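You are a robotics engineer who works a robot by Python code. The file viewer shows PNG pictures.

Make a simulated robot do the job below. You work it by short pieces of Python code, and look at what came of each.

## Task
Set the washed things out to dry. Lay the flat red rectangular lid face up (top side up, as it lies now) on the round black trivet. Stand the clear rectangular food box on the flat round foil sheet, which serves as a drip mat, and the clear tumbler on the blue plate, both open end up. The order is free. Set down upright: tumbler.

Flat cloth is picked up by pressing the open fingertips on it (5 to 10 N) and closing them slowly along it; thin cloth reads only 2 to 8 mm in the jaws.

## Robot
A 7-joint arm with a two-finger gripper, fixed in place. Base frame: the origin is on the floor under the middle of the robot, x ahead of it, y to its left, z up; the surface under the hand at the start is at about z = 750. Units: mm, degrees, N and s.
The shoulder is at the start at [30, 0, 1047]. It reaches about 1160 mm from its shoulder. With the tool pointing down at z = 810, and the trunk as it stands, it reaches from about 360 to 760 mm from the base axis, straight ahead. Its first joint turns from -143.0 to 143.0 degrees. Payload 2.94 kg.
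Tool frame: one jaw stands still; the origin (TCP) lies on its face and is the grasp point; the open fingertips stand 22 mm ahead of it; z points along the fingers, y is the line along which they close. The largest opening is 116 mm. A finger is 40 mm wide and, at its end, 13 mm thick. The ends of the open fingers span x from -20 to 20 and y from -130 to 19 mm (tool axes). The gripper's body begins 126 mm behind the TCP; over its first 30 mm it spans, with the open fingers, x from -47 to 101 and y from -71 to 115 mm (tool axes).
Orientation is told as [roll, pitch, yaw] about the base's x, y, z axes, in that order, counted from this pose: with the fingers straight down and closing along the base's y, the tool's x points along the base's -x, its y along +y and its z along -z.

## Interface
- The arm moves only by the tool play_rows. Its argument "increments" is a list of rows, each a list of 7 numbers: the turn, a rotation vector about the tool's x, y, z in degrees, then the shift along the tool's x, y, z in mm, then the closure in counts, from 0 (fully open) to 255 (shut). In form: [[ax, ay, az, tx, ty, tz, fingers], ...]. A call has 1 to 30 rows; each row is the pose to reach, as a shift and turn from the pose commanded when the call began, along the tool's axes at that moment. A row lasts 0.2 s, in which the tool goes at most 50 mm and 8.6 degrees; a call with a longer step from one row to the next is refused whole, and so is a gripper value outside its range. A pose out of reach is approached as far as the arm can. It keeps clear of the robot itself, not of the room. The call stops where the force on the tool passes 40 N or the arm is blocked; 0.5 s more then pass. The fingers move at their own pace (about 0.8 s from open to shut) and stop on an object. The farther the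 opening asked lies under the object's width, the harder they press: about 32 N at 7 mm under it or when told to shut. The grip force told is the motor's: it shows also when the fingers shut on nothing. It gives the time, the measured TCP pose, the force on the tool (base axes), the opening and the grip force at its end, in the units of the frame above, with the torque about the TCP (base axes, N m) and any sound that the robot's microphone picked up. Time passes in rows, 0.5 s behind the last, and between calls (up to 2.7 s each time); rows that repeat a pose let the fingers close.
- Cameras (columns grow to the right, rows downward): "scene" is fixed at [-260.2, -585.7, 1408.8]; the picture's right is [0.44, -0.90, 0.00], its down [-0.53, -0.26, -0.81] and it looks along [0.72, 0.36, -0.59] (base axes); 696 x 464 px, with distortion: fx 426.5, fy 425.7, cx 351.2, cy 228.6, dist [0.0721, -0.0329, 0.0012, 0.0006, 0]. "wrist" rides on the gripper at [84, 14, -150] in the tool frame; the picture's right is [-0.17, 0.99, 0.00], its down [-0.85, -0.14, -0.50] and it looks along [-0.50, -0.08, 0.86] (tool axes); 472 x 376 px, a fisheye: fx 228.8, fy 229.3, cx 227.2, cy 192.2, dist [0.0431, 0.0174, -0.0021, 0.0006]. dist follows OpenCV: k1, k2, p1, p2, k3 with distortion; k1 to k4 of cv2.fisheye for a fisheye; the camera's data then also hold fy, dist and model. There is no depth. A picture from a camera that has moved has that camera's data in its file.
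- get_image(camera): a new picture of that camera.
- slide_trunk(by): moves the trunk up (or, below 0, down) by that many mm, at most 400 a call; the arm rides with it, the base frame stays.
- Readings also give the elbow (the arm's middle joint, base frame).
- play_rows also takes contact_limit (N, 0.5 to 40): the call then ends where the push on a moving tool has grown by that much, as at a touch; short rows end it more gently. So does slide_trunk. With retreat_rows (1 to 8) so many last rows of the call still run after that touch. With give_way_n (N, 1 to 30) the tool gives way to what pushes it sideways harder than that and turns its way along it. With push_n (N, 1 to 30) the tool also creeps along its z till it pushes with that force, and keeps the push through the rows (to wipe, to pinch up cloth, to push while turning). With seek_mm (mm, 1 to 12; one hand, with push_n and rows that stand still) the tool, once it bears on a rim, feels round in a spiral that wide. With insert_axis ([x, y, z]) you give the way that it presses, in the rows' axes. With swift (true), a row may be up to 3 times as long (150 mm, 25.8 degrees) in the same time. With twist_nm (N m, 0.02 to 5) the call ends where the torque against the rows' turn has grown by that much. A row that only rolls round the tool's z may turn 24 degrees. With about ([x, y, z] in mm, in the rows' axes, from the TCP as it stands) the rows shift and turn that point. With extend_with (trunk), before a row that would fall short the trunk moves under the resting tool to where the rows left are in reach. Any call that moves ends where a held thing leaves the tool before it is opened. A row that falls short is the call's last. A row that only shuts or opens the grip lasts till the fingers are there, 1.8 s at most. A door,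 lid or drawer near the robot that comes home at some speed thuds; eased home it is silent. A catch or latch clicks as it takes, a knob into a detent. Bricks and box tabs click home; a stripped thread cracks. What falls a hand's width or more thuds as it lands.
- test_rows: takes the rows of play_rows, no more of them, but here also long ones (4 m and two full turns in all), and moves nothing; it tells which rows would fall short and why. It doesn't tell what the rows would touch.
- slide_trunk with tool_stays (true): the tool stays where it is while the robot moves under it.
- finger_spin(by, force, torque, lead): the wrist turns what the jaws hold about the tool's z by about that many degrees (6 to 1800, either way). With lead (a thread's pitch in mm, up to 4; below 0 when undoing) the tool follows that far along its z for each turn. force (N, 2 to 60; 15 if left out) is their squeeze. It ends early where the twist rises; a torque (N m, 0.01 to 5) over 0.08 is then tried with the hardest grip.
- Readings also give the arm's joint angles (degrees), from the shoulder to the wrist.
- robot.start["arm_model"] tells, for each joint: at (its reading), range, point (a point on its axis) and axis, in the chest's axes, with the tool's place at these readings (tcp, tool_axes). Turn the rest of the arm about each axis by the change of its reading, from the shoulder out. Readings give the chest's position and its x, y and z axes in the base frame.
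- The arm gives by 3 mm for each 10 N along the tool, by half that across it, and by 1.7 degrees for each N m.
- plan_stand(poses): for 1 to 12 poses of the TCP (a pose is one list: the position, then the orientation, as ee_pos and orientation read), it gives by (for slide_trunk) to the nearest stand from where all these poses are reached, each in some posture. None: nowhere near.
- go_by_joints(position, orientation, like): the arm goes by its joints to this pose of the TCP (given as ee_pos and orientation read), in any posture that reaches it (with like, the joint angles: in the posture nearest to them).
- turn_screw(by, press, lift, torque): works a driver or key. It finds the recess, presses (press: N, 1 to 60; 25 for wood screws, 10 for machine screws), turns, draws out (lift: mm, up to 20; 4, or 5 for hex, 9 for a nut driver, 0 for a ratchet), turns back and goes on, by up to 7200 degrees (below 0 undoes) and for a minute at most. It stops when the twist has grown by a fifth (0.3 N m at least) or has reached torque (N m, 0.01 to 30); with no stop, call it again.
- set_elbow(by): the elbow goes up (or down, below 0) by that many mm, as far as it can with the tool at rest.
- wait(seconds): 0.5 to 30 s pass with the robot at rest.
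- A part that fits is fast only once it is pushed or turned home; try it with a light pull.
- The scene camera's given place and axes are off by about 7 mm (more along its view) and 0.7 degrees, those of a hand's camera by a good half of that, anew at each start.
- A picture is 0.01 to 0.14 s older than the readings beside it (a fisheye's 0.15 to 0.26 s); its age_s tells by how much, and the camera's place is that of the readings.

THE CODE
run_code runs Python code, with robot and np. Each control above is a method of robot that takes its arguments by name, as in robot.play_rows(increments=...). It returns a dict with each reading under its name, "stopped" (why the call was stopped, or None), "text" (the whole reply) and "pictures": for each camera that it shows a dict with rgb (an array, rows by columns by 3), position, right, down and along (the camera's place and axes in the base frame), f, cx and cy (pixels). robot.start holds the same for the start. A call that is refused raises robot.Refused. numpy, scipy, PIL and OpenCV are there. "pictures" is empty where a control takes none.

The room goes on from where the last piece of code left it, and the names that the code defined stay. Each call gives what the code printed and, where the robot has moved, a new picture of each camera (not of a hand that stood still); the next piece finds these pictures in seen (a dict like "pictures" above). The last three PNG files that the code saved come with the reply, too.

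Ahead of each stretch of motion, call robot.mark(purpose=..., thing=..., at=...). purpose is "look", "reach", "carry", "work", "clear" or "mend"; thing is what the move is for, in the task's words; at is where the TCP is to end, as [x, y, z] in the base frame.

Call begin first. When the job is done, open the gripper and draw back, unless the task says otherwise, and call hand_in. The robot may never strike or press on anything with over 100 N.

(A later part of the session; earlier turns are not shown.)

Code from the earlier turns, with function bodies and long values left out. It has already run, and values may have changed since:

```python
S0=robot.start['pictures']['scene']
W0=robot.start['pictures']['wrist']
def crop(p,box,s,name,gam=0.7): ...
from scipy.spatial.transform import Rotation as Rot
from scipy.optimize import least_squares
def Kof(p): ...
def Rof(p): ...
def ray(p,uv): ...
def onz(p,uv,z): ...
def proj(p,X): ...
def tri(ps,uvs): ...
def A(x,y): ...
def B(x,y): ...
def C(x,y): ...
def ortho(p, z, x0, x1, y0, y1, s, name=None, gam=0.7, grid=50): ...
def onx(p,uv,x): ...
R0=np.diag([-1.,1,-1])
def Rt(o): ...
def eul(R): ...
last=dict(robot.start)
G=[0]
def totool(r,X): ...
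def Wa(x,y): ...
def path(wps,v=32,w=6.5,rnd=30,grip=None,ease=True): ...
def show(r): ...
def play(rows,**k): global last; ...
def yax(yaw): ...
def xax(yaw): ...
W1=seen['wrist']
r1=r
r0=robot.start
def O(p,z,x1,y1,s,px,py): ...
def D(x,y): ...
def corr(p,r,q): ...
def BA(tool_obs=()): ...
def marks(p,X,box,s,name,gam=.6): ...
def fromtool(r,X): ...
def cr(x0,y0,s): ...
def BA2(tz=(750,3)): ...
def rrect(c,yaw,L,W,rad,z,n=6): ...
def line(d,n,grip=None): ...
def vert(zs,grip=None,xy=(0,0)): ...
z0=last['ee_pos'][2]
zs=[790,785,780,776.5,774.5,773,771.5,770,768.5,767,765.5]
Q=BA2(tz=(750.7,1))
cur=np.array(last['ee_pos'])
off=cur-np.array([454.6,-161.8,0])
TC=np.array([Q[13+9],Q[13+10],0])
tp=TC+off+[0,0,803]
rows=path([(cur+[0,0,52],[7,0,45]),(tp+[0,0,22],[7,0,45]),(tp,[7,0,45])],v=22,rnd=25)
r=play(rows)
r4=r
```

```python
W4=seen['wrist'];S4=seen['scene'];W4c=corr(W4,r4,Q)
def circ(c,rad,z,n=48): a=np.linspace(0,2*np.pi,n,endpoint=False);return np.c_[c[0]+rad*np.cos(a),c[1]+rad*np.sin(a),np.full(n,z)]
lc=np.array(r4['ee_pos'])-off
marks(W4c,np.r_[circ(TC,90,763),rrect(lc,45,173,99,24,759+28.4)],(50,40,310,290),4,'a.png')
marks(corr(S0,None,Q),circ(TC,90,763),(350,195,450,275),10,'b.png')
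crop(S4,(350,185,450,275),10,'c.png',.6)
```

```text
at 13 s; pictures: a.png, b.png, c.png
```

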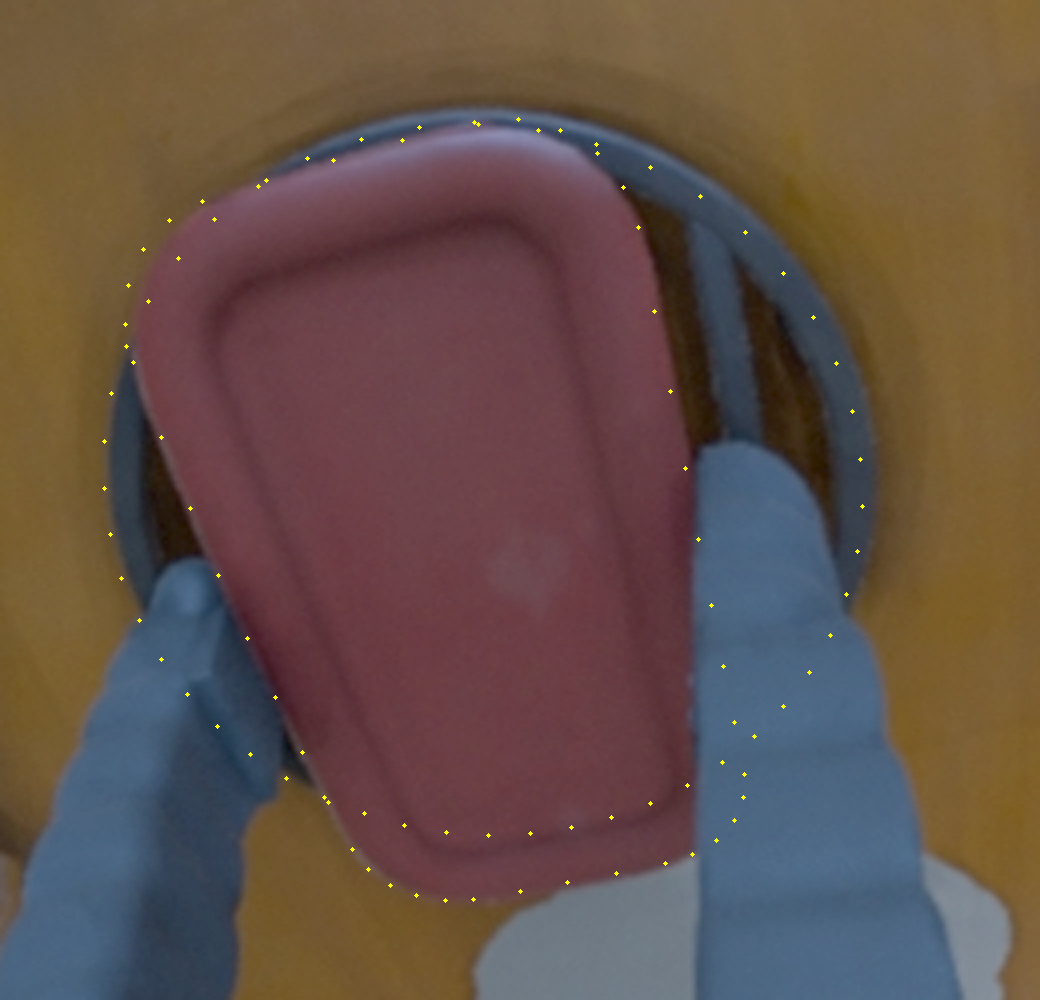

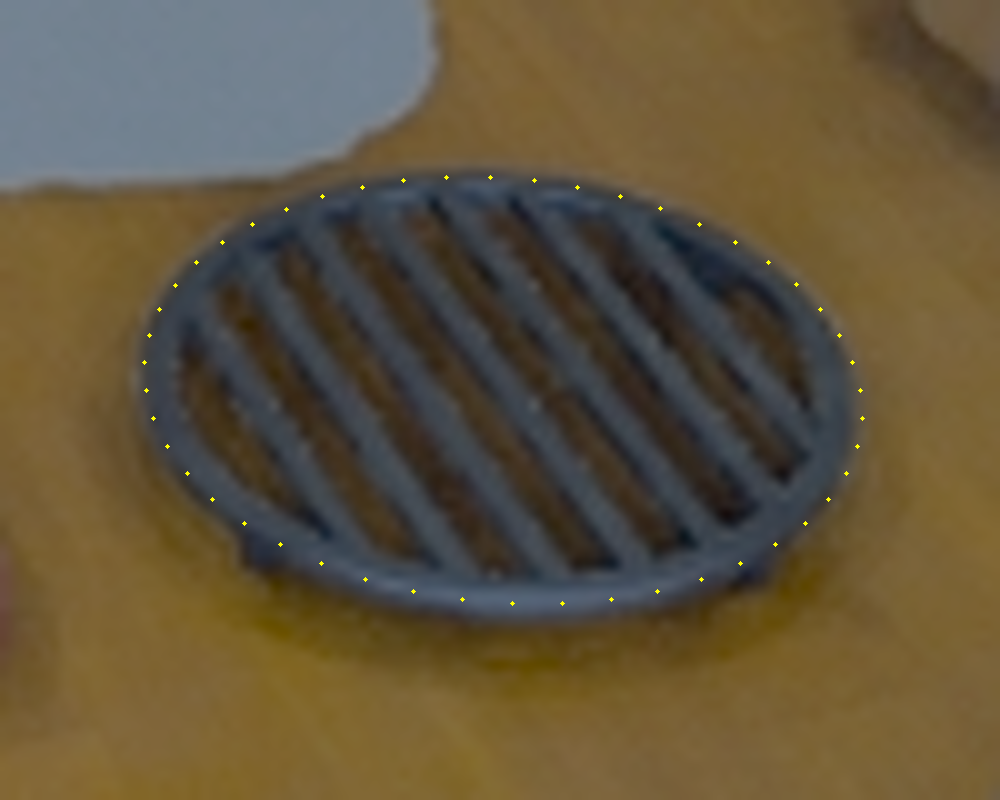

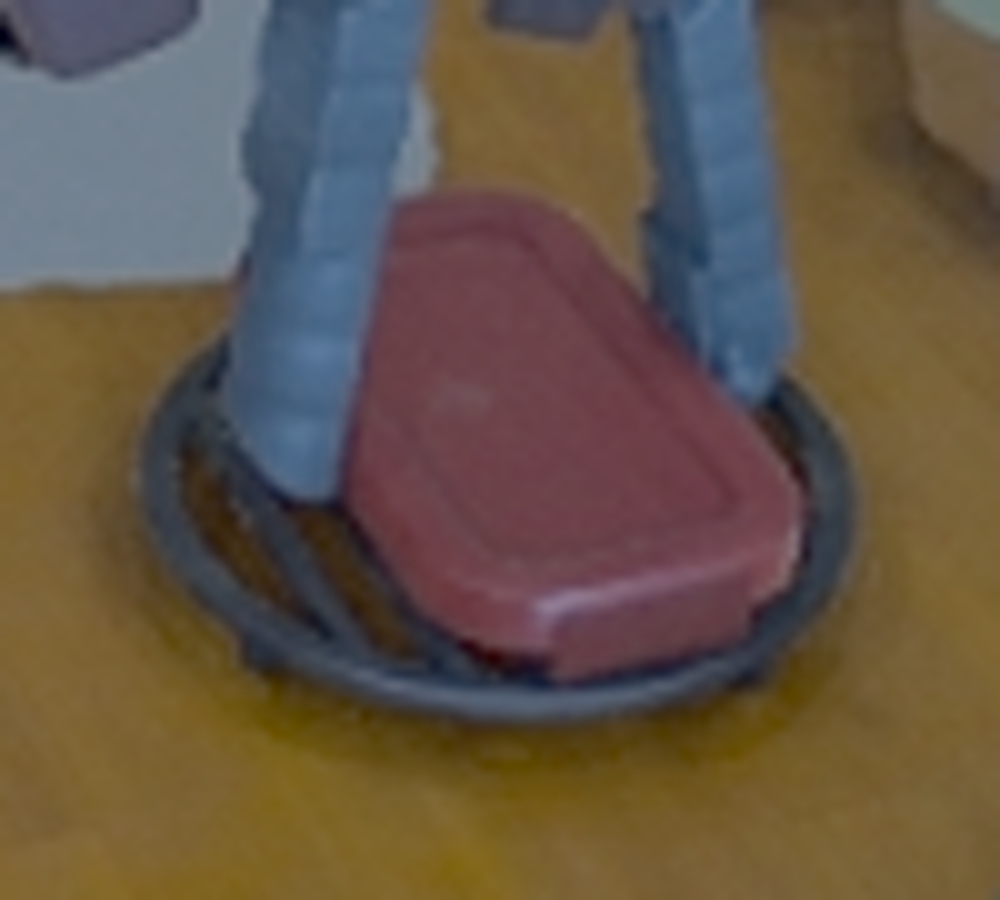

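```python
z0=last['ee_pos'][2];d=-2.5*xax(45)
zs=[798,795,793,791.3,789.7,788.2,786.7,785.2,783.7,782.2,780.7]
rows=[vert([z-z0],xy=d[:2]*min(1,(i+1)/2))[0] for i,z in enumerate(zs)]
r=play(rows,contact_limit=2.5)
crop(robot.get_image(camera='scene')['pictures']['scene'],(350,185,450,275),10,'c.png',.6)
```

```text
time: 14.9
ee_pos: [535.1, -289.1, 792.1]
orientation: [6.6, 0.0, 45.1]
force: [-0.4, 0.5, 5.3]
torque: [-0.21, -0.24, 0.01]
finger_gap: 96.5
finger_force: 16.5
joint angles: [11.8, 23.8, 15.2, 13.9, -10.4, 19.2, -79.4]
elbow: [427.6, -231.6, 1265.0]
joints allow a turn about the tool's z of: [260.0, -90.0]
trunk travel left (down, up): [-224.0, 266.0]
chest position: [2.2, -0.1, 1129.5]
chest axes: [[1.0, 0.0, -0.0017], [0.0, 1.0, 0.001], [0.0017, -0.001, 1.0]]
stopped in row 6: the force on the tool changed by as much as was asked; the commanded pose now lies on the row's line, as far along as the tool got
at 15 s; pictures: scene, wrist, c.png
```

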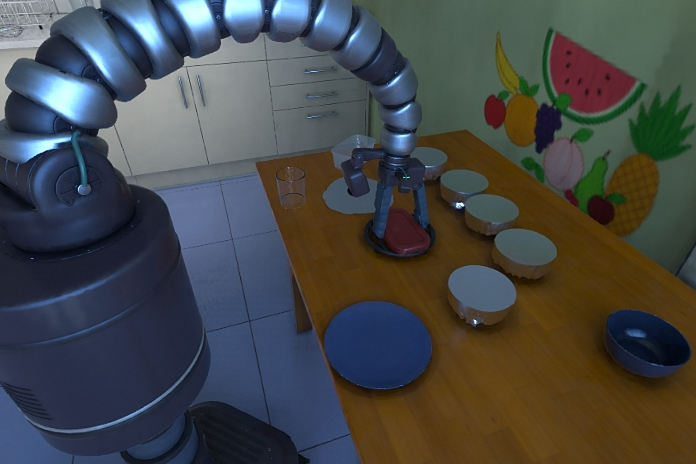

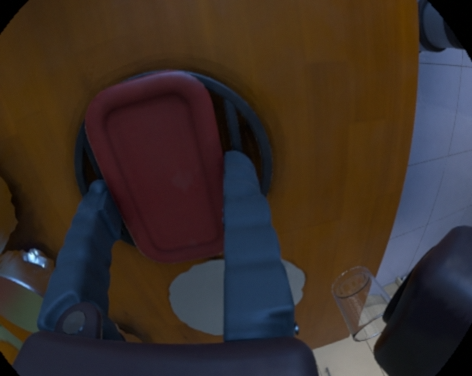

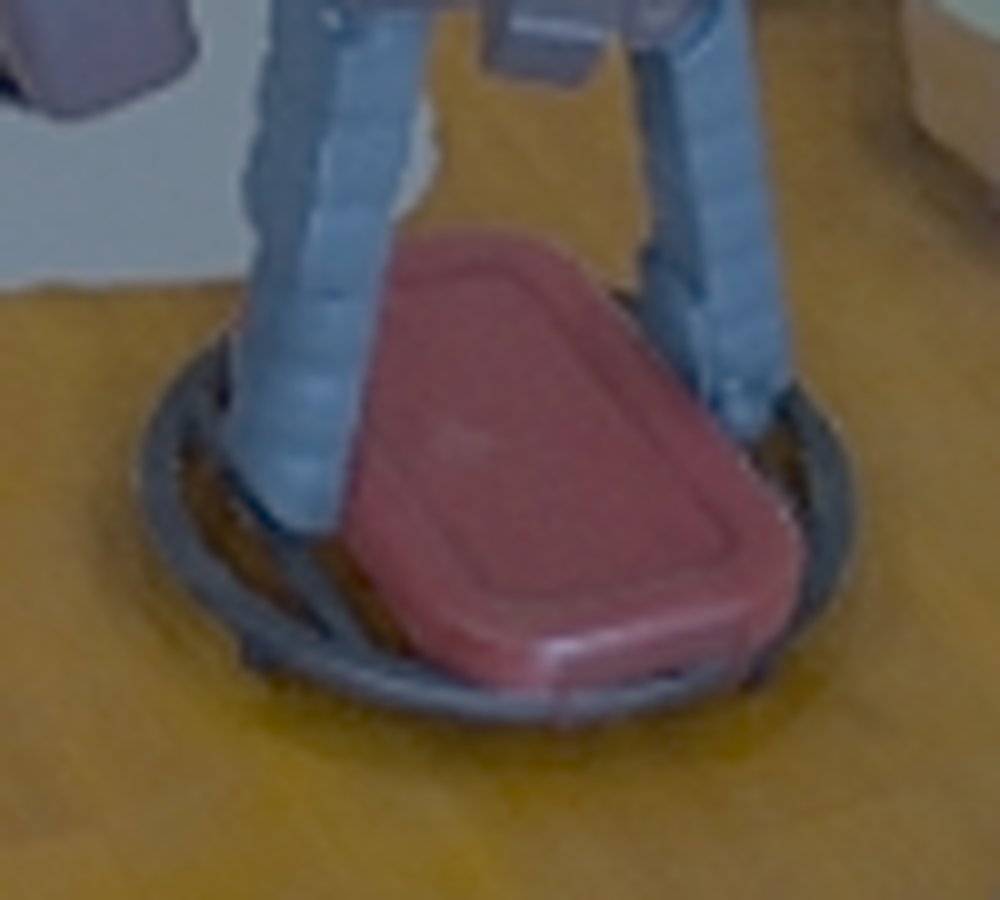

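```python
r5=r;W5=seen['wrist']
Sc=corr(S0,None,Q)
e_=cr(320,125,16)
rimpts=[(178,410),(260,340),(400,250),(530,165),(600,150),(700,168),(850,208),(890,245),(800,325),(680,410),(560,490),(490,500),(400,485),(280,450)]
basepts=[(240,670),(320,715),(400,742),(480,752),(550,738),(660,655),(760,578),(828,520)]
def sdf(P,c,yaw,L,W,rad):
    u=np.abs((P[:,:2]-c[:2])@xax(yaw)[:2])-(L/2-rad);v=np.abs((P[:,:2]-c[:2])@yax(yaw)[:2])-(W/2-rad)
    return np.hypot(np.maximum(u,0),np.maximum(v,0))+np.minimum(np.maximum(u,v),0)-rad
def res(q):
    c=q[:2];yaw,L,W,h,t=q[2:7]
    a=sdf(onz(Sc,[e_(*p) for p in rimpts],750.6+h),c,yaw,L,W,20)
    b=sdf(onz(Sc,[e_(*p) for p in basepts],751.6),c,yaw,L-2*t,W-2*t,16)
    return np.r_[a,b,(L-168)/4,(W-94)/4]
s=least_squares(res,[880,-40,-8,168,94,60,10]);print(s.x,s.fun);bx=s.x
def boxpts(b): return np.r_[rrect(b[:2],b[2],b[3],b[4],20,750.6+b[5]),rrect(b[:2],b[2],b[3]-2*b[6],b[4]-2*b[6],16,751)]
marks(Sc,boxpts(bx),(320,125,390,180),14,'a.png')
marks(corr(W0,r0,Q),boxpts(bx),(360,230,440,320),10,'b.png')
marks(corr(W1,r1,Q),boxpts(bx),(110,300,200,360),10,'c.png')
```

```text
[889.3 -40.1  -6.8 157.8  87.   61.3   8.4] [ 1.8 -0.7 -0.8 -0.4 -0.2  0.1  0.1 -0.8  0.9  0.9  0.1 -1.5 -0.8 -0.6
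  0.5  0.6  1.2 -1.7  0.6  0.5  0.1 -1.  -2.6 -1.8]
at 15 s; pictures: a.png, b.png, c.png
```

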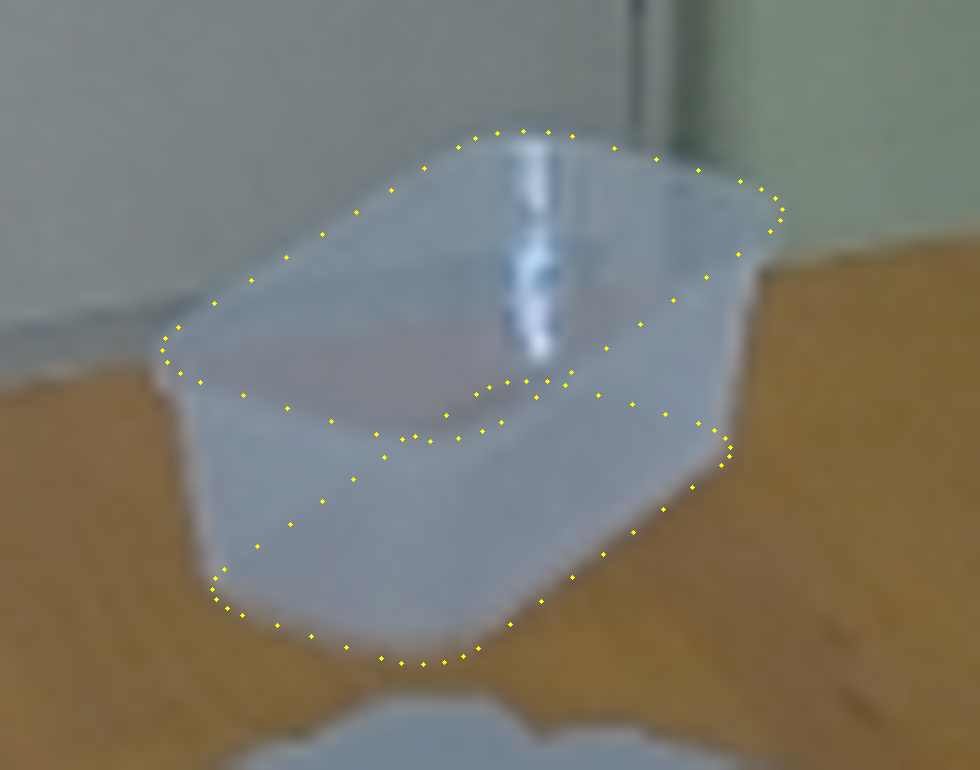

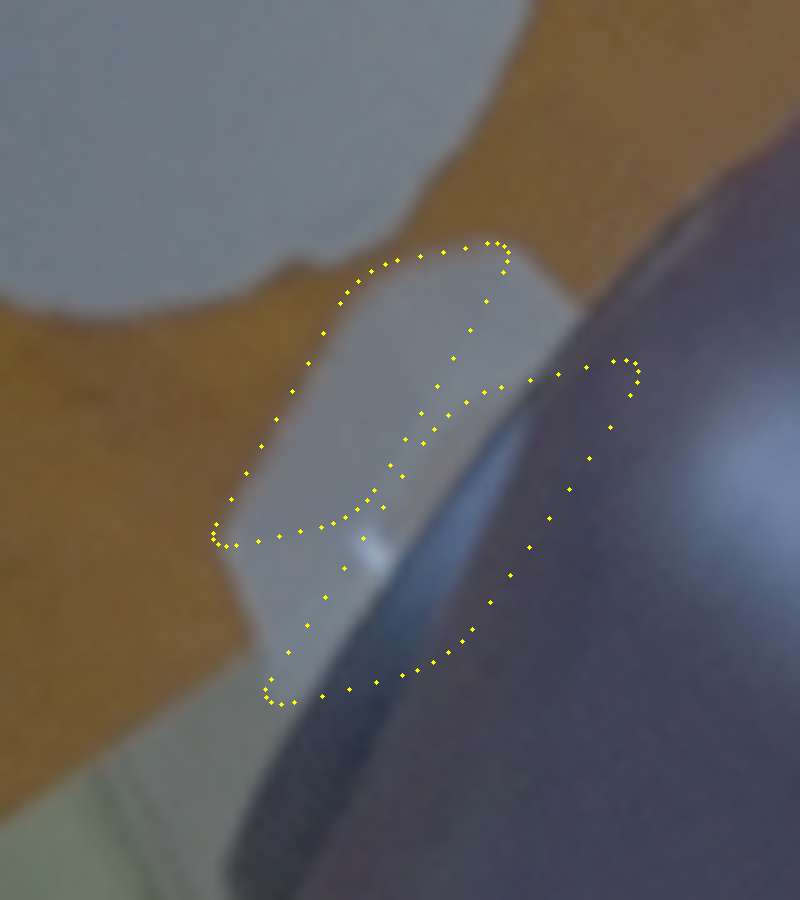

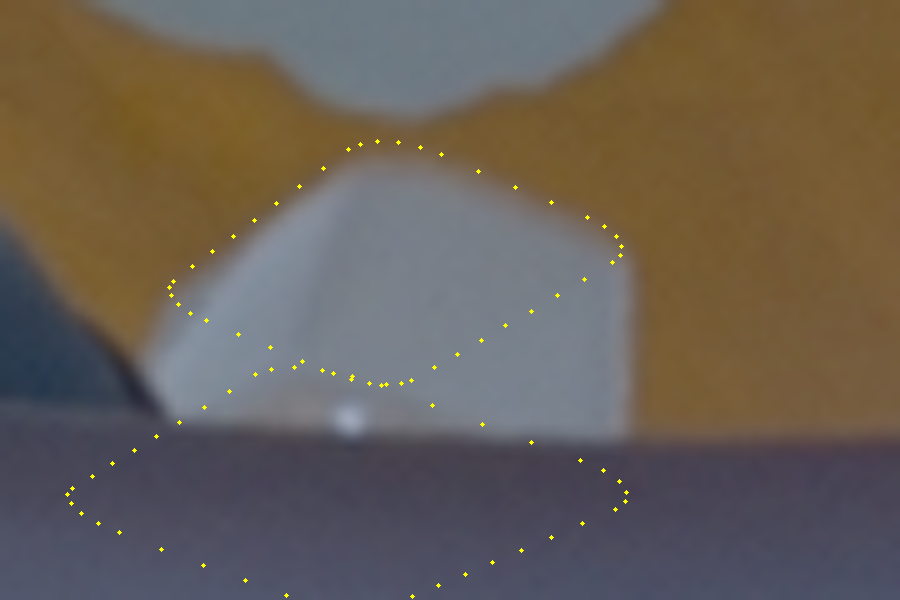

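```python
def lean(yaw,roll,pit): return eul(Rot.from_euler('ZXY',[yaw,roll,pit],degrees=True).as_matrix()@R0)
BC=np.array([892,-38,0.]);ob=lean(-7,6,-30);print(ob)
gp=BC+yax(-7)*51+[0,0,797]
pre=gp-Rt(ob)[:,2]*72
cur=np.array(last['ee_pos'])
rel=[vert([.3],grip=15)[0],vert([.6],grip=0)[0],vert([1.0],grip=0,xy=(yax(45)*1.5)[:2])[0]]
rows=rel+path([(cur+yax(45)*5+[0,0,14],[7,0,45]),(cur+yax(45)*8+[0,0,75],[7,0,45]),(pre+[-45,0,35],ob),(pre,ob)],v=34,rnd=25,grip=0)
print(len(rows),gp,pre);print(np.array(rows)[:8])
print(robot.test_rows(increments=rows)['text'])
def rowto(p,o,g=None):
    Rc=Rt(last['orientation']);return [*map(float,Rot.from_matrix(Rc.T@Rt(o)).as_rotvec(degrees=True)),*map(float,Rc.T@(np.array(p)-last['ee_pos'])),float(G[0] if g is None else g)]
FC=np.array([707,-143.6,0]);of=lean(10,6,-30);fp=FC+yax(10)*45+[0,0,798]
print(robot.test_rows(increments=rows[3::2]+[rowto(pre,ob),rowto(gp,ob),rowto(gp+xax(-7)*12,ob),rowto(gp+[-5,0,40],ob),rowto(fp+[0,0,40],of),rowto(fp,of),rowto(fp-Rt(of)[:,2]*70,of)])['text'])
```

```text
[  6.9 -29.8 -10.5]
22 [898.2  12.6 797. ] [861.7  10.5 859. ]
[[  0.    0.    0.    0.    0.   -0.3  15. ]
 [  0.    0.    0.    0.    0.1  -0.6   0. ]
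 [  0.    0.    0.   -0.    1.6  -0.8   0. ]
 [ -0.3  -0.    0.1  -0.    4.5 -10.2   0. ]
 [ -0.4  -0.    0.1  -0.    9.8 -33.5   0. ]
 [ -0.3  -0.3   0.5  -3.2  14.7 -62.1   0. ]
 [  0.4  -1.9   3.  -23.5  17.  -74.9   0. ]
 [  1.6  -4.5   6.9 -55.4  17.5 -77.1   0. ]]
every row is in reach
would fall short: row 13 (row 13: joint 2 at its end (1 is at the shoulder); short by 3.0 mm and 0.0 degrees; another posture of the arm reaches the last pose; with extend_with the robot looks for a place from which the rows are in reach)
at 15 s; pictures: scene, wrist
```

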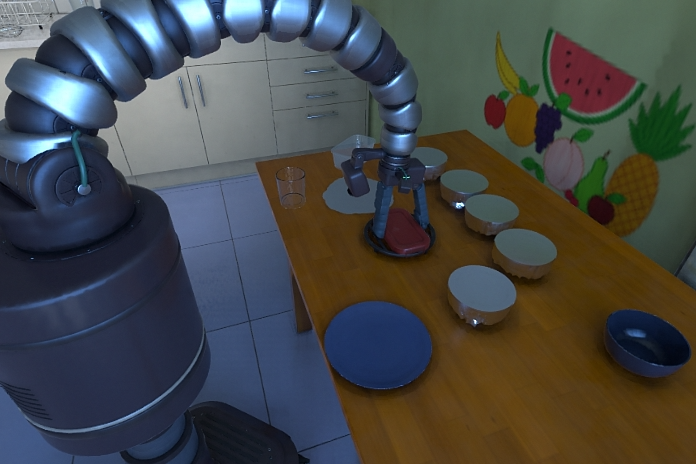

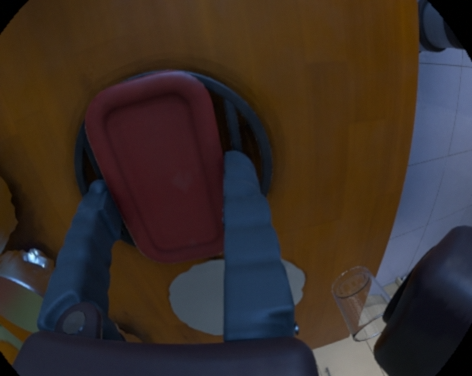

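```python
robot.mark(purpose='clear',thing='red lid',at=(cur+yax(45)*8+[0,0,75]).tolist())
r=play(rel+vert([6,18],grip=0,xy=(yax(45)*4)[:2]))
robot.mark(purpose='reach',thing='clear food box',at=gp.tolist())
cur=np.array(last['ee_pos'])
r=play(path([(cur+yax(45)*4+[0,0,58],[7,0,45]),(pre+[-45,0,35],ob),(pre,ob)],v=34,rnd=25,grip=0));r6=r
```

```text
time: 17.9
ee_pos: [532.0, -285.4, 809.2]
orientation: [7.3, -0.3, 45.0]
force: [0.7, 0.9, -0.1]
torque: [-0.02, 0.01, 0.01]
finger_gap: 115.5
finger_force: 0.2
joint angles: [12.3, 22.9, 15.1, 14.3, -11.2, 19.6, -78.8]
elbow: [424.8, -229.0, 1275.8]
joints allow a turn about the tool's z of: [260.0, -90.0]
trunk travel left (down, up): [-224.0, 266.0]
chest position: [2.5, -0.4, 1129.5]
chest axes: [[1.0, 0.0, -0.002], [0.0, 1.0, 0.0012], [0.002, -0.0012, 1.0]]
time: 22.6
ee_pos: [861.7, 11.2, 857.6]
orientation: [6.5, -29.7, -10.1]
force: [0.7, 0.2, -0.2]
torque: [-0.02, -0.02, 0.0]
finger_gap: 115.5
finger_force: 0.1
joint angles: [-3.0, 26.1, 2.1, 10.1, 2.5, 10.2, 5.3]
elbow: [512.1, 4.1, 1243.8]
joints allow a turn about the tool's z of: [180.0, -190.0]
trunk travel left (down, up): [-224.0, 266.0]
chest position: [1.7, 0.1, 1131.4]
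chest axes: [[1.0, 0.0, -0.0026], [0.0, 1.0, 0.0], [0.0026, 0.0, 1.0]]
at 23 s; pictures: scene, wrist
```

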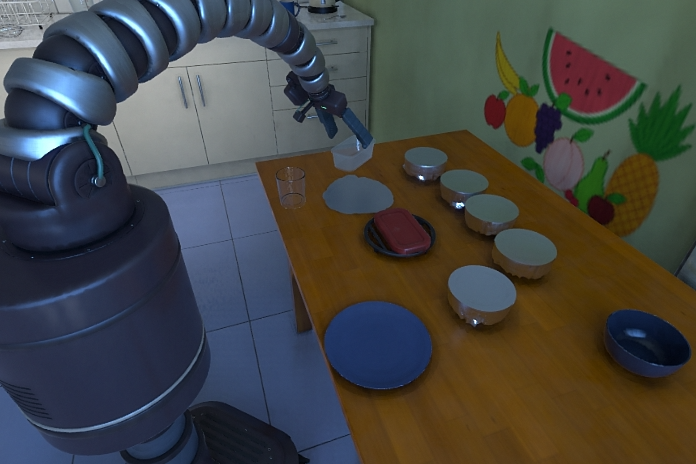

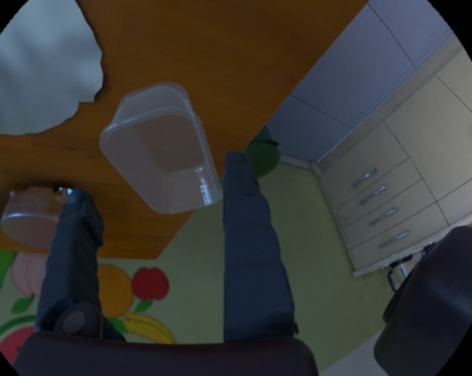

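```python
W6=seen['wrist'];S6=seen['scene'];W6c=corr(W6,r6,Q)
marks(W6c,boxpts(bx),(80,65,260,235),6,'a.png')
crop(W6,(80,65,260,235),6,'b.png',.6)
crop(S6,(350,185,450,275),10,'c.png',.6)
```

```text
at 23 s; pictures: a.png, b.png, c.png
```

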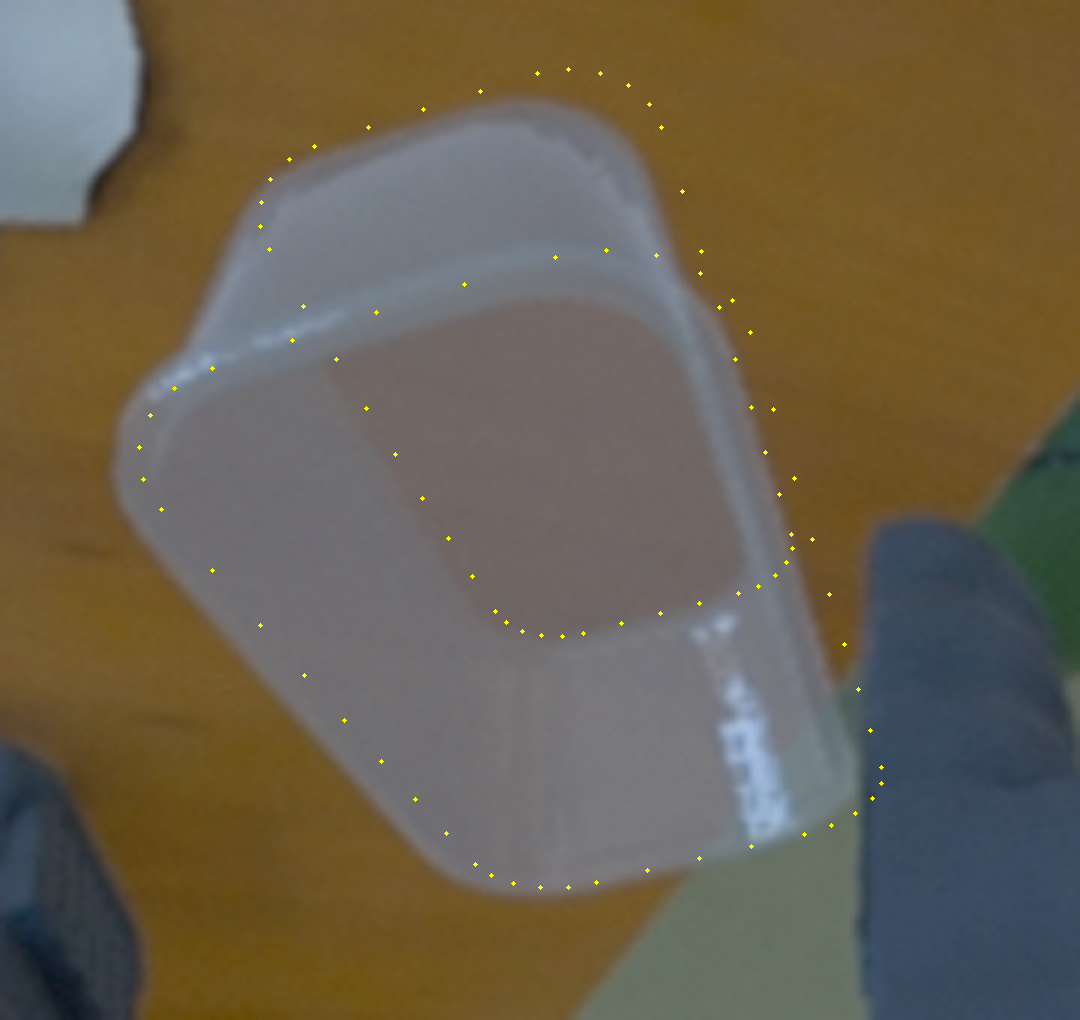

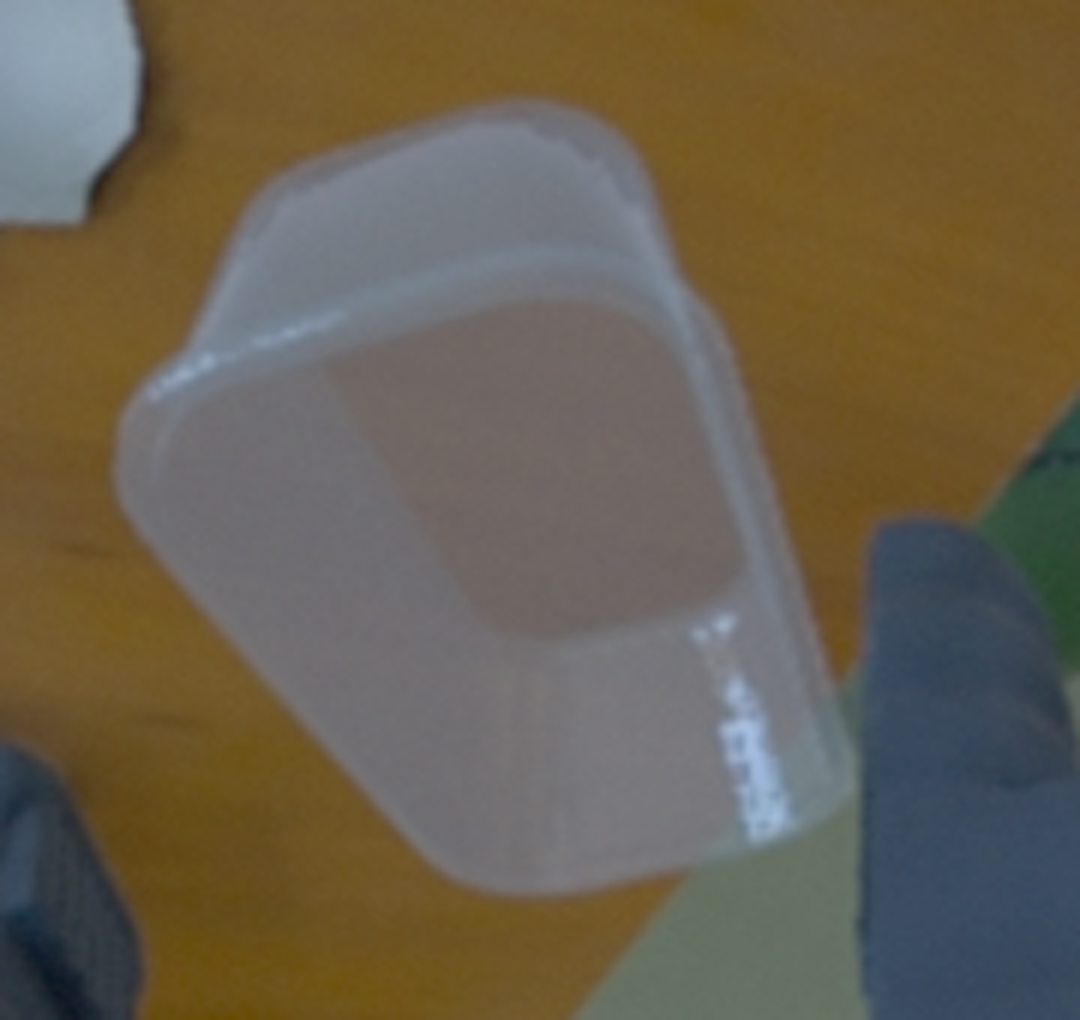

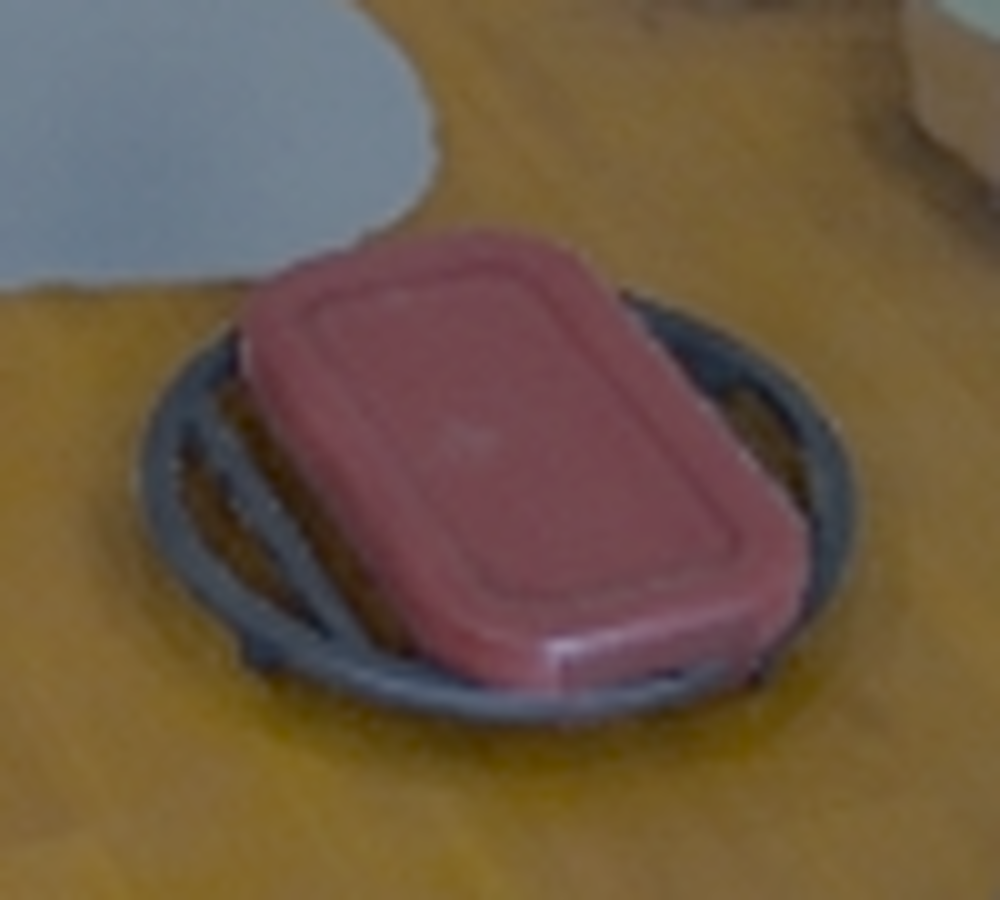

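```python
f_=cr(80,65,6)
rimW=[(135,527),(220,625),(320,735),(420,848),(480,890),(560,897),(650,877),(750,852),(820,826),(852,780),(830,680),(790,545),(745,395),(715,320),(116,450),(150,378)]
rimW2=[(260,335),(400,285),(500,252)]
def res(q):
    c=q[:2];yaw,L,W,h=q[2:6];sh=q[6:8]
    a=sdf(onz(Sc,[e_(*p) for p in rimpts],750.6+h),c+sh,yaw,L,W,21)/1.5
    b=sdf(onz(W6c,[f_(*p) for p in rimW],750.6+h-1),c,yaw,L,W,21)/.7
    b2=sdf(onz(W6c,[f_(*p) for p in rimW2],750.6+h-5),c,yaw,L,W,21)/1.5
    return np.r_[a,b,b2,sh/4,(h-61)/3]
s=least_squares(res,[889,-42,-7,160,88,61,0,0]);print(s.x,s.fun);b2=s.x
marks(W6c,rrect(b2[:2],b2[2],b2[3],b2[4],21,749.6+b2[5]),(80,65,260,235),6,'a.png')
ortho(W6c,750.6,560,860,-300,0,3,'b.png',grid=20);ortho(Sc,750.6,560,860,-300,0,3,'c.png',grid=20);
```

```text
[885.6 -43.7  -8.  157.2  86.7  65.5  -4.2  -0.5] [ 1.2 -1.  -0.4  0.5  0.2 -0.4  0.  -1.1  0.1  0.6  0.7 -0.6 -0.8 -0.3
  0.7  0.4 -0.3  0.3 -0.7  1.5  1.2 -0.4 -1.9 -1.1  0.9  0.8  0.5  0.
 -1.3  1.7 -1.  -0.4 -0.  -1.  -0.1  1.5]
at 23 s; pictures: a.png, b.png, c.png
```

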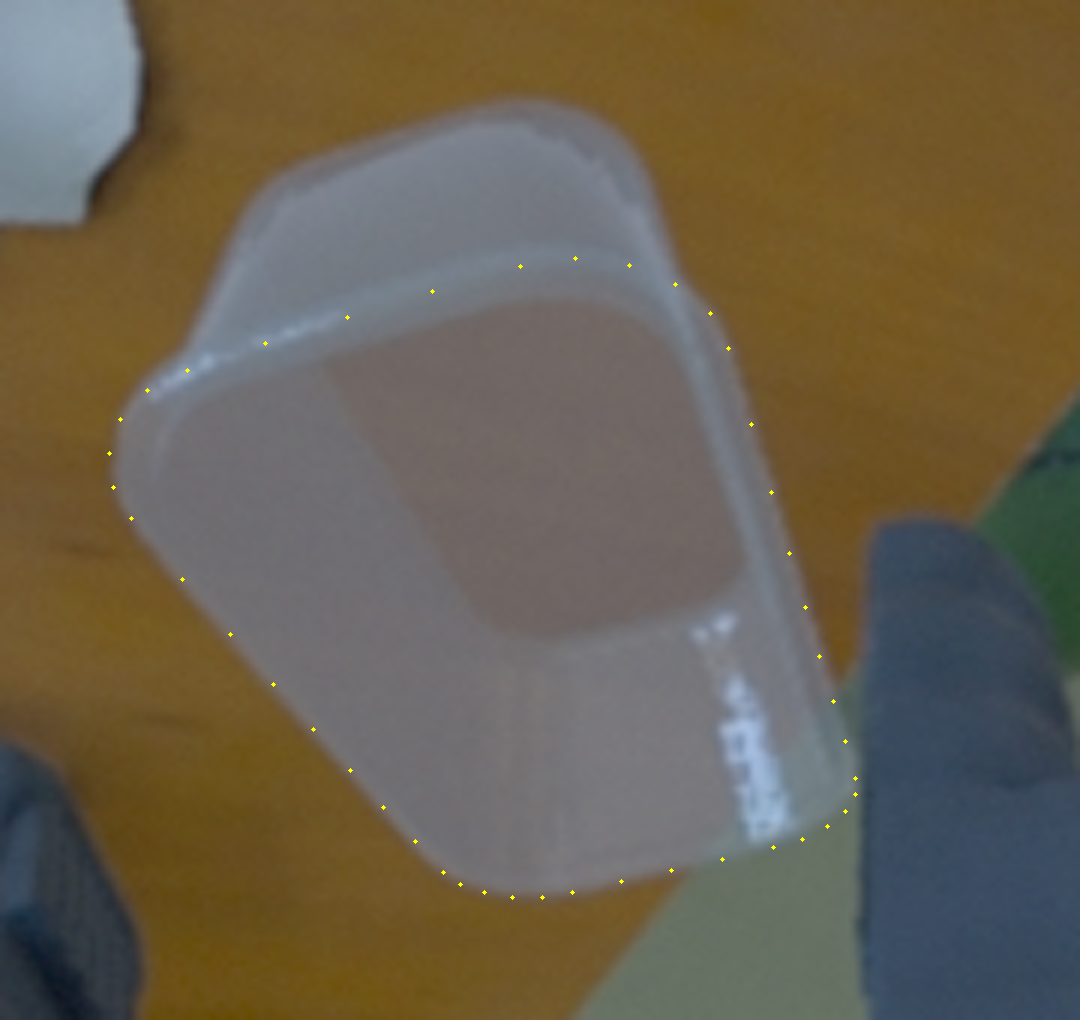

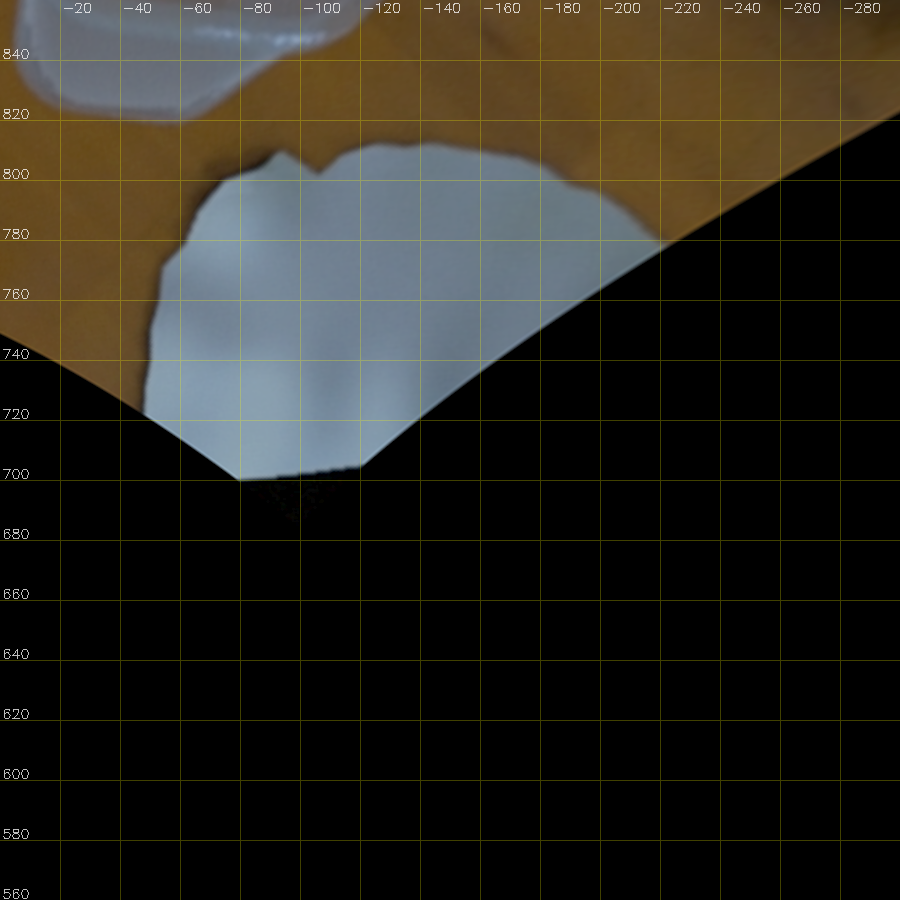

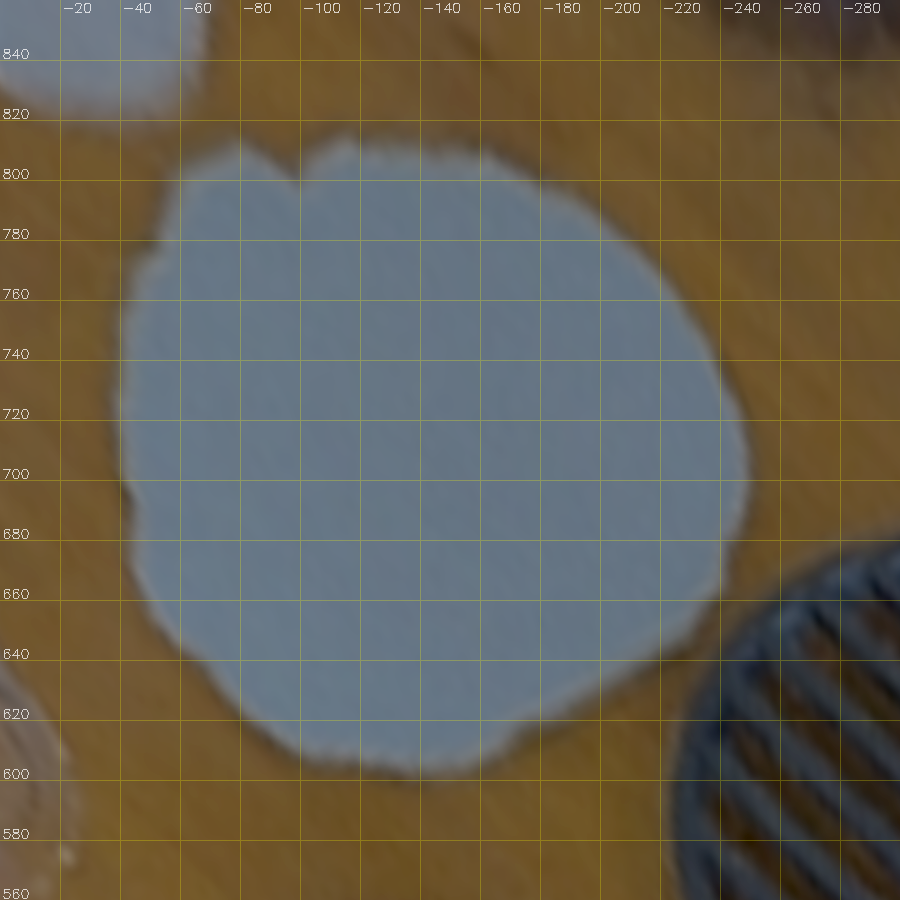

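```python
BC=np.array([885.6,-43.7,0]);ob=lean(-8,6,-30)
gp=BC+yax(-8)*49.5+xax(-8)*9+[0,0,809]
rows=path([(gp+[-10,3,20],ob),(gp,ob)],v=14,rnd=10,grip=lambda f:0)
t=robot.test_rows(increments=rows)['text'];print(gp,len(rows),t)
if 'every row' in t:
    robot.mark(purpose='reach',thing='clear food box',at=gp.tolist())
    r=play(rows);r7=r
```

```text
[901.4   4.1 809. ] 7 every row is in reach
time: 24.5
ee_pos: [900.2, 4.0, 808.3]
orientation: [7.0, -29.9, -11.2]
force: [0.1, -0.1, -0.1]
torque: [0.01, -0.04, 0.01]
finger_gap: 115.5
finger_force: 0.1
joint angles: [-2.2, 32.4, 1.8, 1.9, 3.4, 14.9, 6.4]
elbow: [531.3, -0.1, 1153.9]
joints allow a turn about the tool's z of: [170.0, -180.0]
trunk travel left (down, up): [-224.0, 266.0]
chest position: [1.8, 0.1, 1131.4]
chest axes: [[1.0, 0.0, -0.0027], [0.0, 1.0, 0.0], [0.0027, 0.0, 1.0]]
at 24 s; pictures: scene, wrist
```

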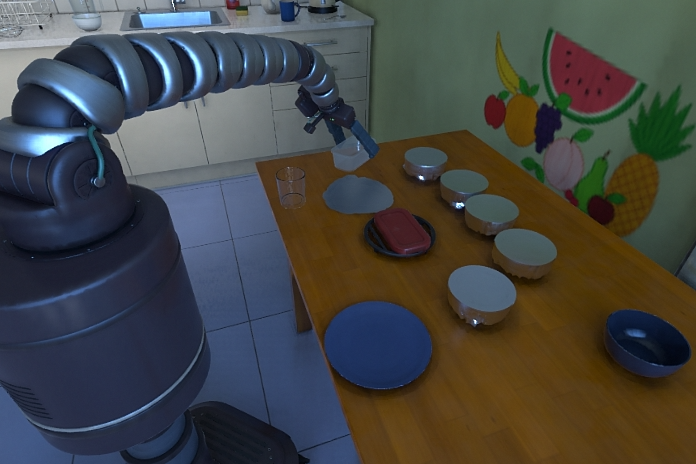

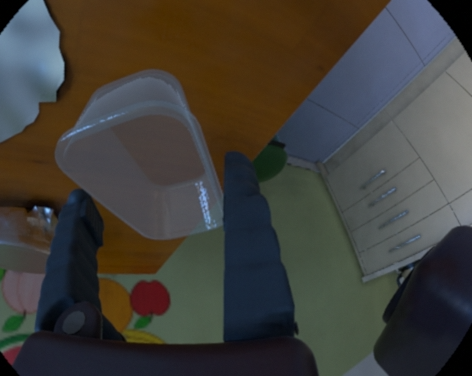

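```python
W7=seen['wrist'];W7c=corr(W7,r7,Q)
marks(W7c,rrect(b2[:2],b2[2],b2[3],b2[4],21,749.6+b2[5]),(40,55,270,255),4,'a.png')
d=-yax(-8)*3.5
rows=[vert([0],grip=g,xy=(d*f)[:2])[0] for g,f in ((18,.4),(36,.8),(52,1),(66,1),(78,1),(78,1))]
r=play(rows);r8=r
W8=robot.get_image(camera='wrist')['pictures']['wrist']
marks(corr(W8,r8,Q),rrect(b2[:2],b2[2],b2[3],b2[4],21,749.6+b2[5]),(40,55,270,255),4,'b.png')
crop(robot.get_image(camera='scene')['pictures']['scene'],(300,95,400,185),10,'c.png',.6)
```

```text
time: 26.8
ee_pos: [899.9, 0.1, 809.8]
orientation: [7.0, -29.8, -11.2]
force: [-0.4, -0.1, -0.2]
mean force: [0.1, 0.07, -0.11]
torque: [-0.04, 0.01, 0.05]
finger_gap: 95.5
finger_force: 30.1
joint angles: [-2.0, 32.4, 1.8, 1.9, 3.5, 14.9, 6.1]
elbow: [529.6, -2.7, 1157.5]
joints allow a turn about the tool's z of: [170.0, -180.0]
trunk travel left (down, up): [-224.0, 266.0]
chest position: [1.9, 0.1, 1131.3]
chest axes: [[1.0, 0.0, -0.0028], [0.0, 1.0, 0.0], [0.0028, 0.0, 1.0]]
at 27 s; pictures: scene, wrist, a.png, b.png, c.png
```

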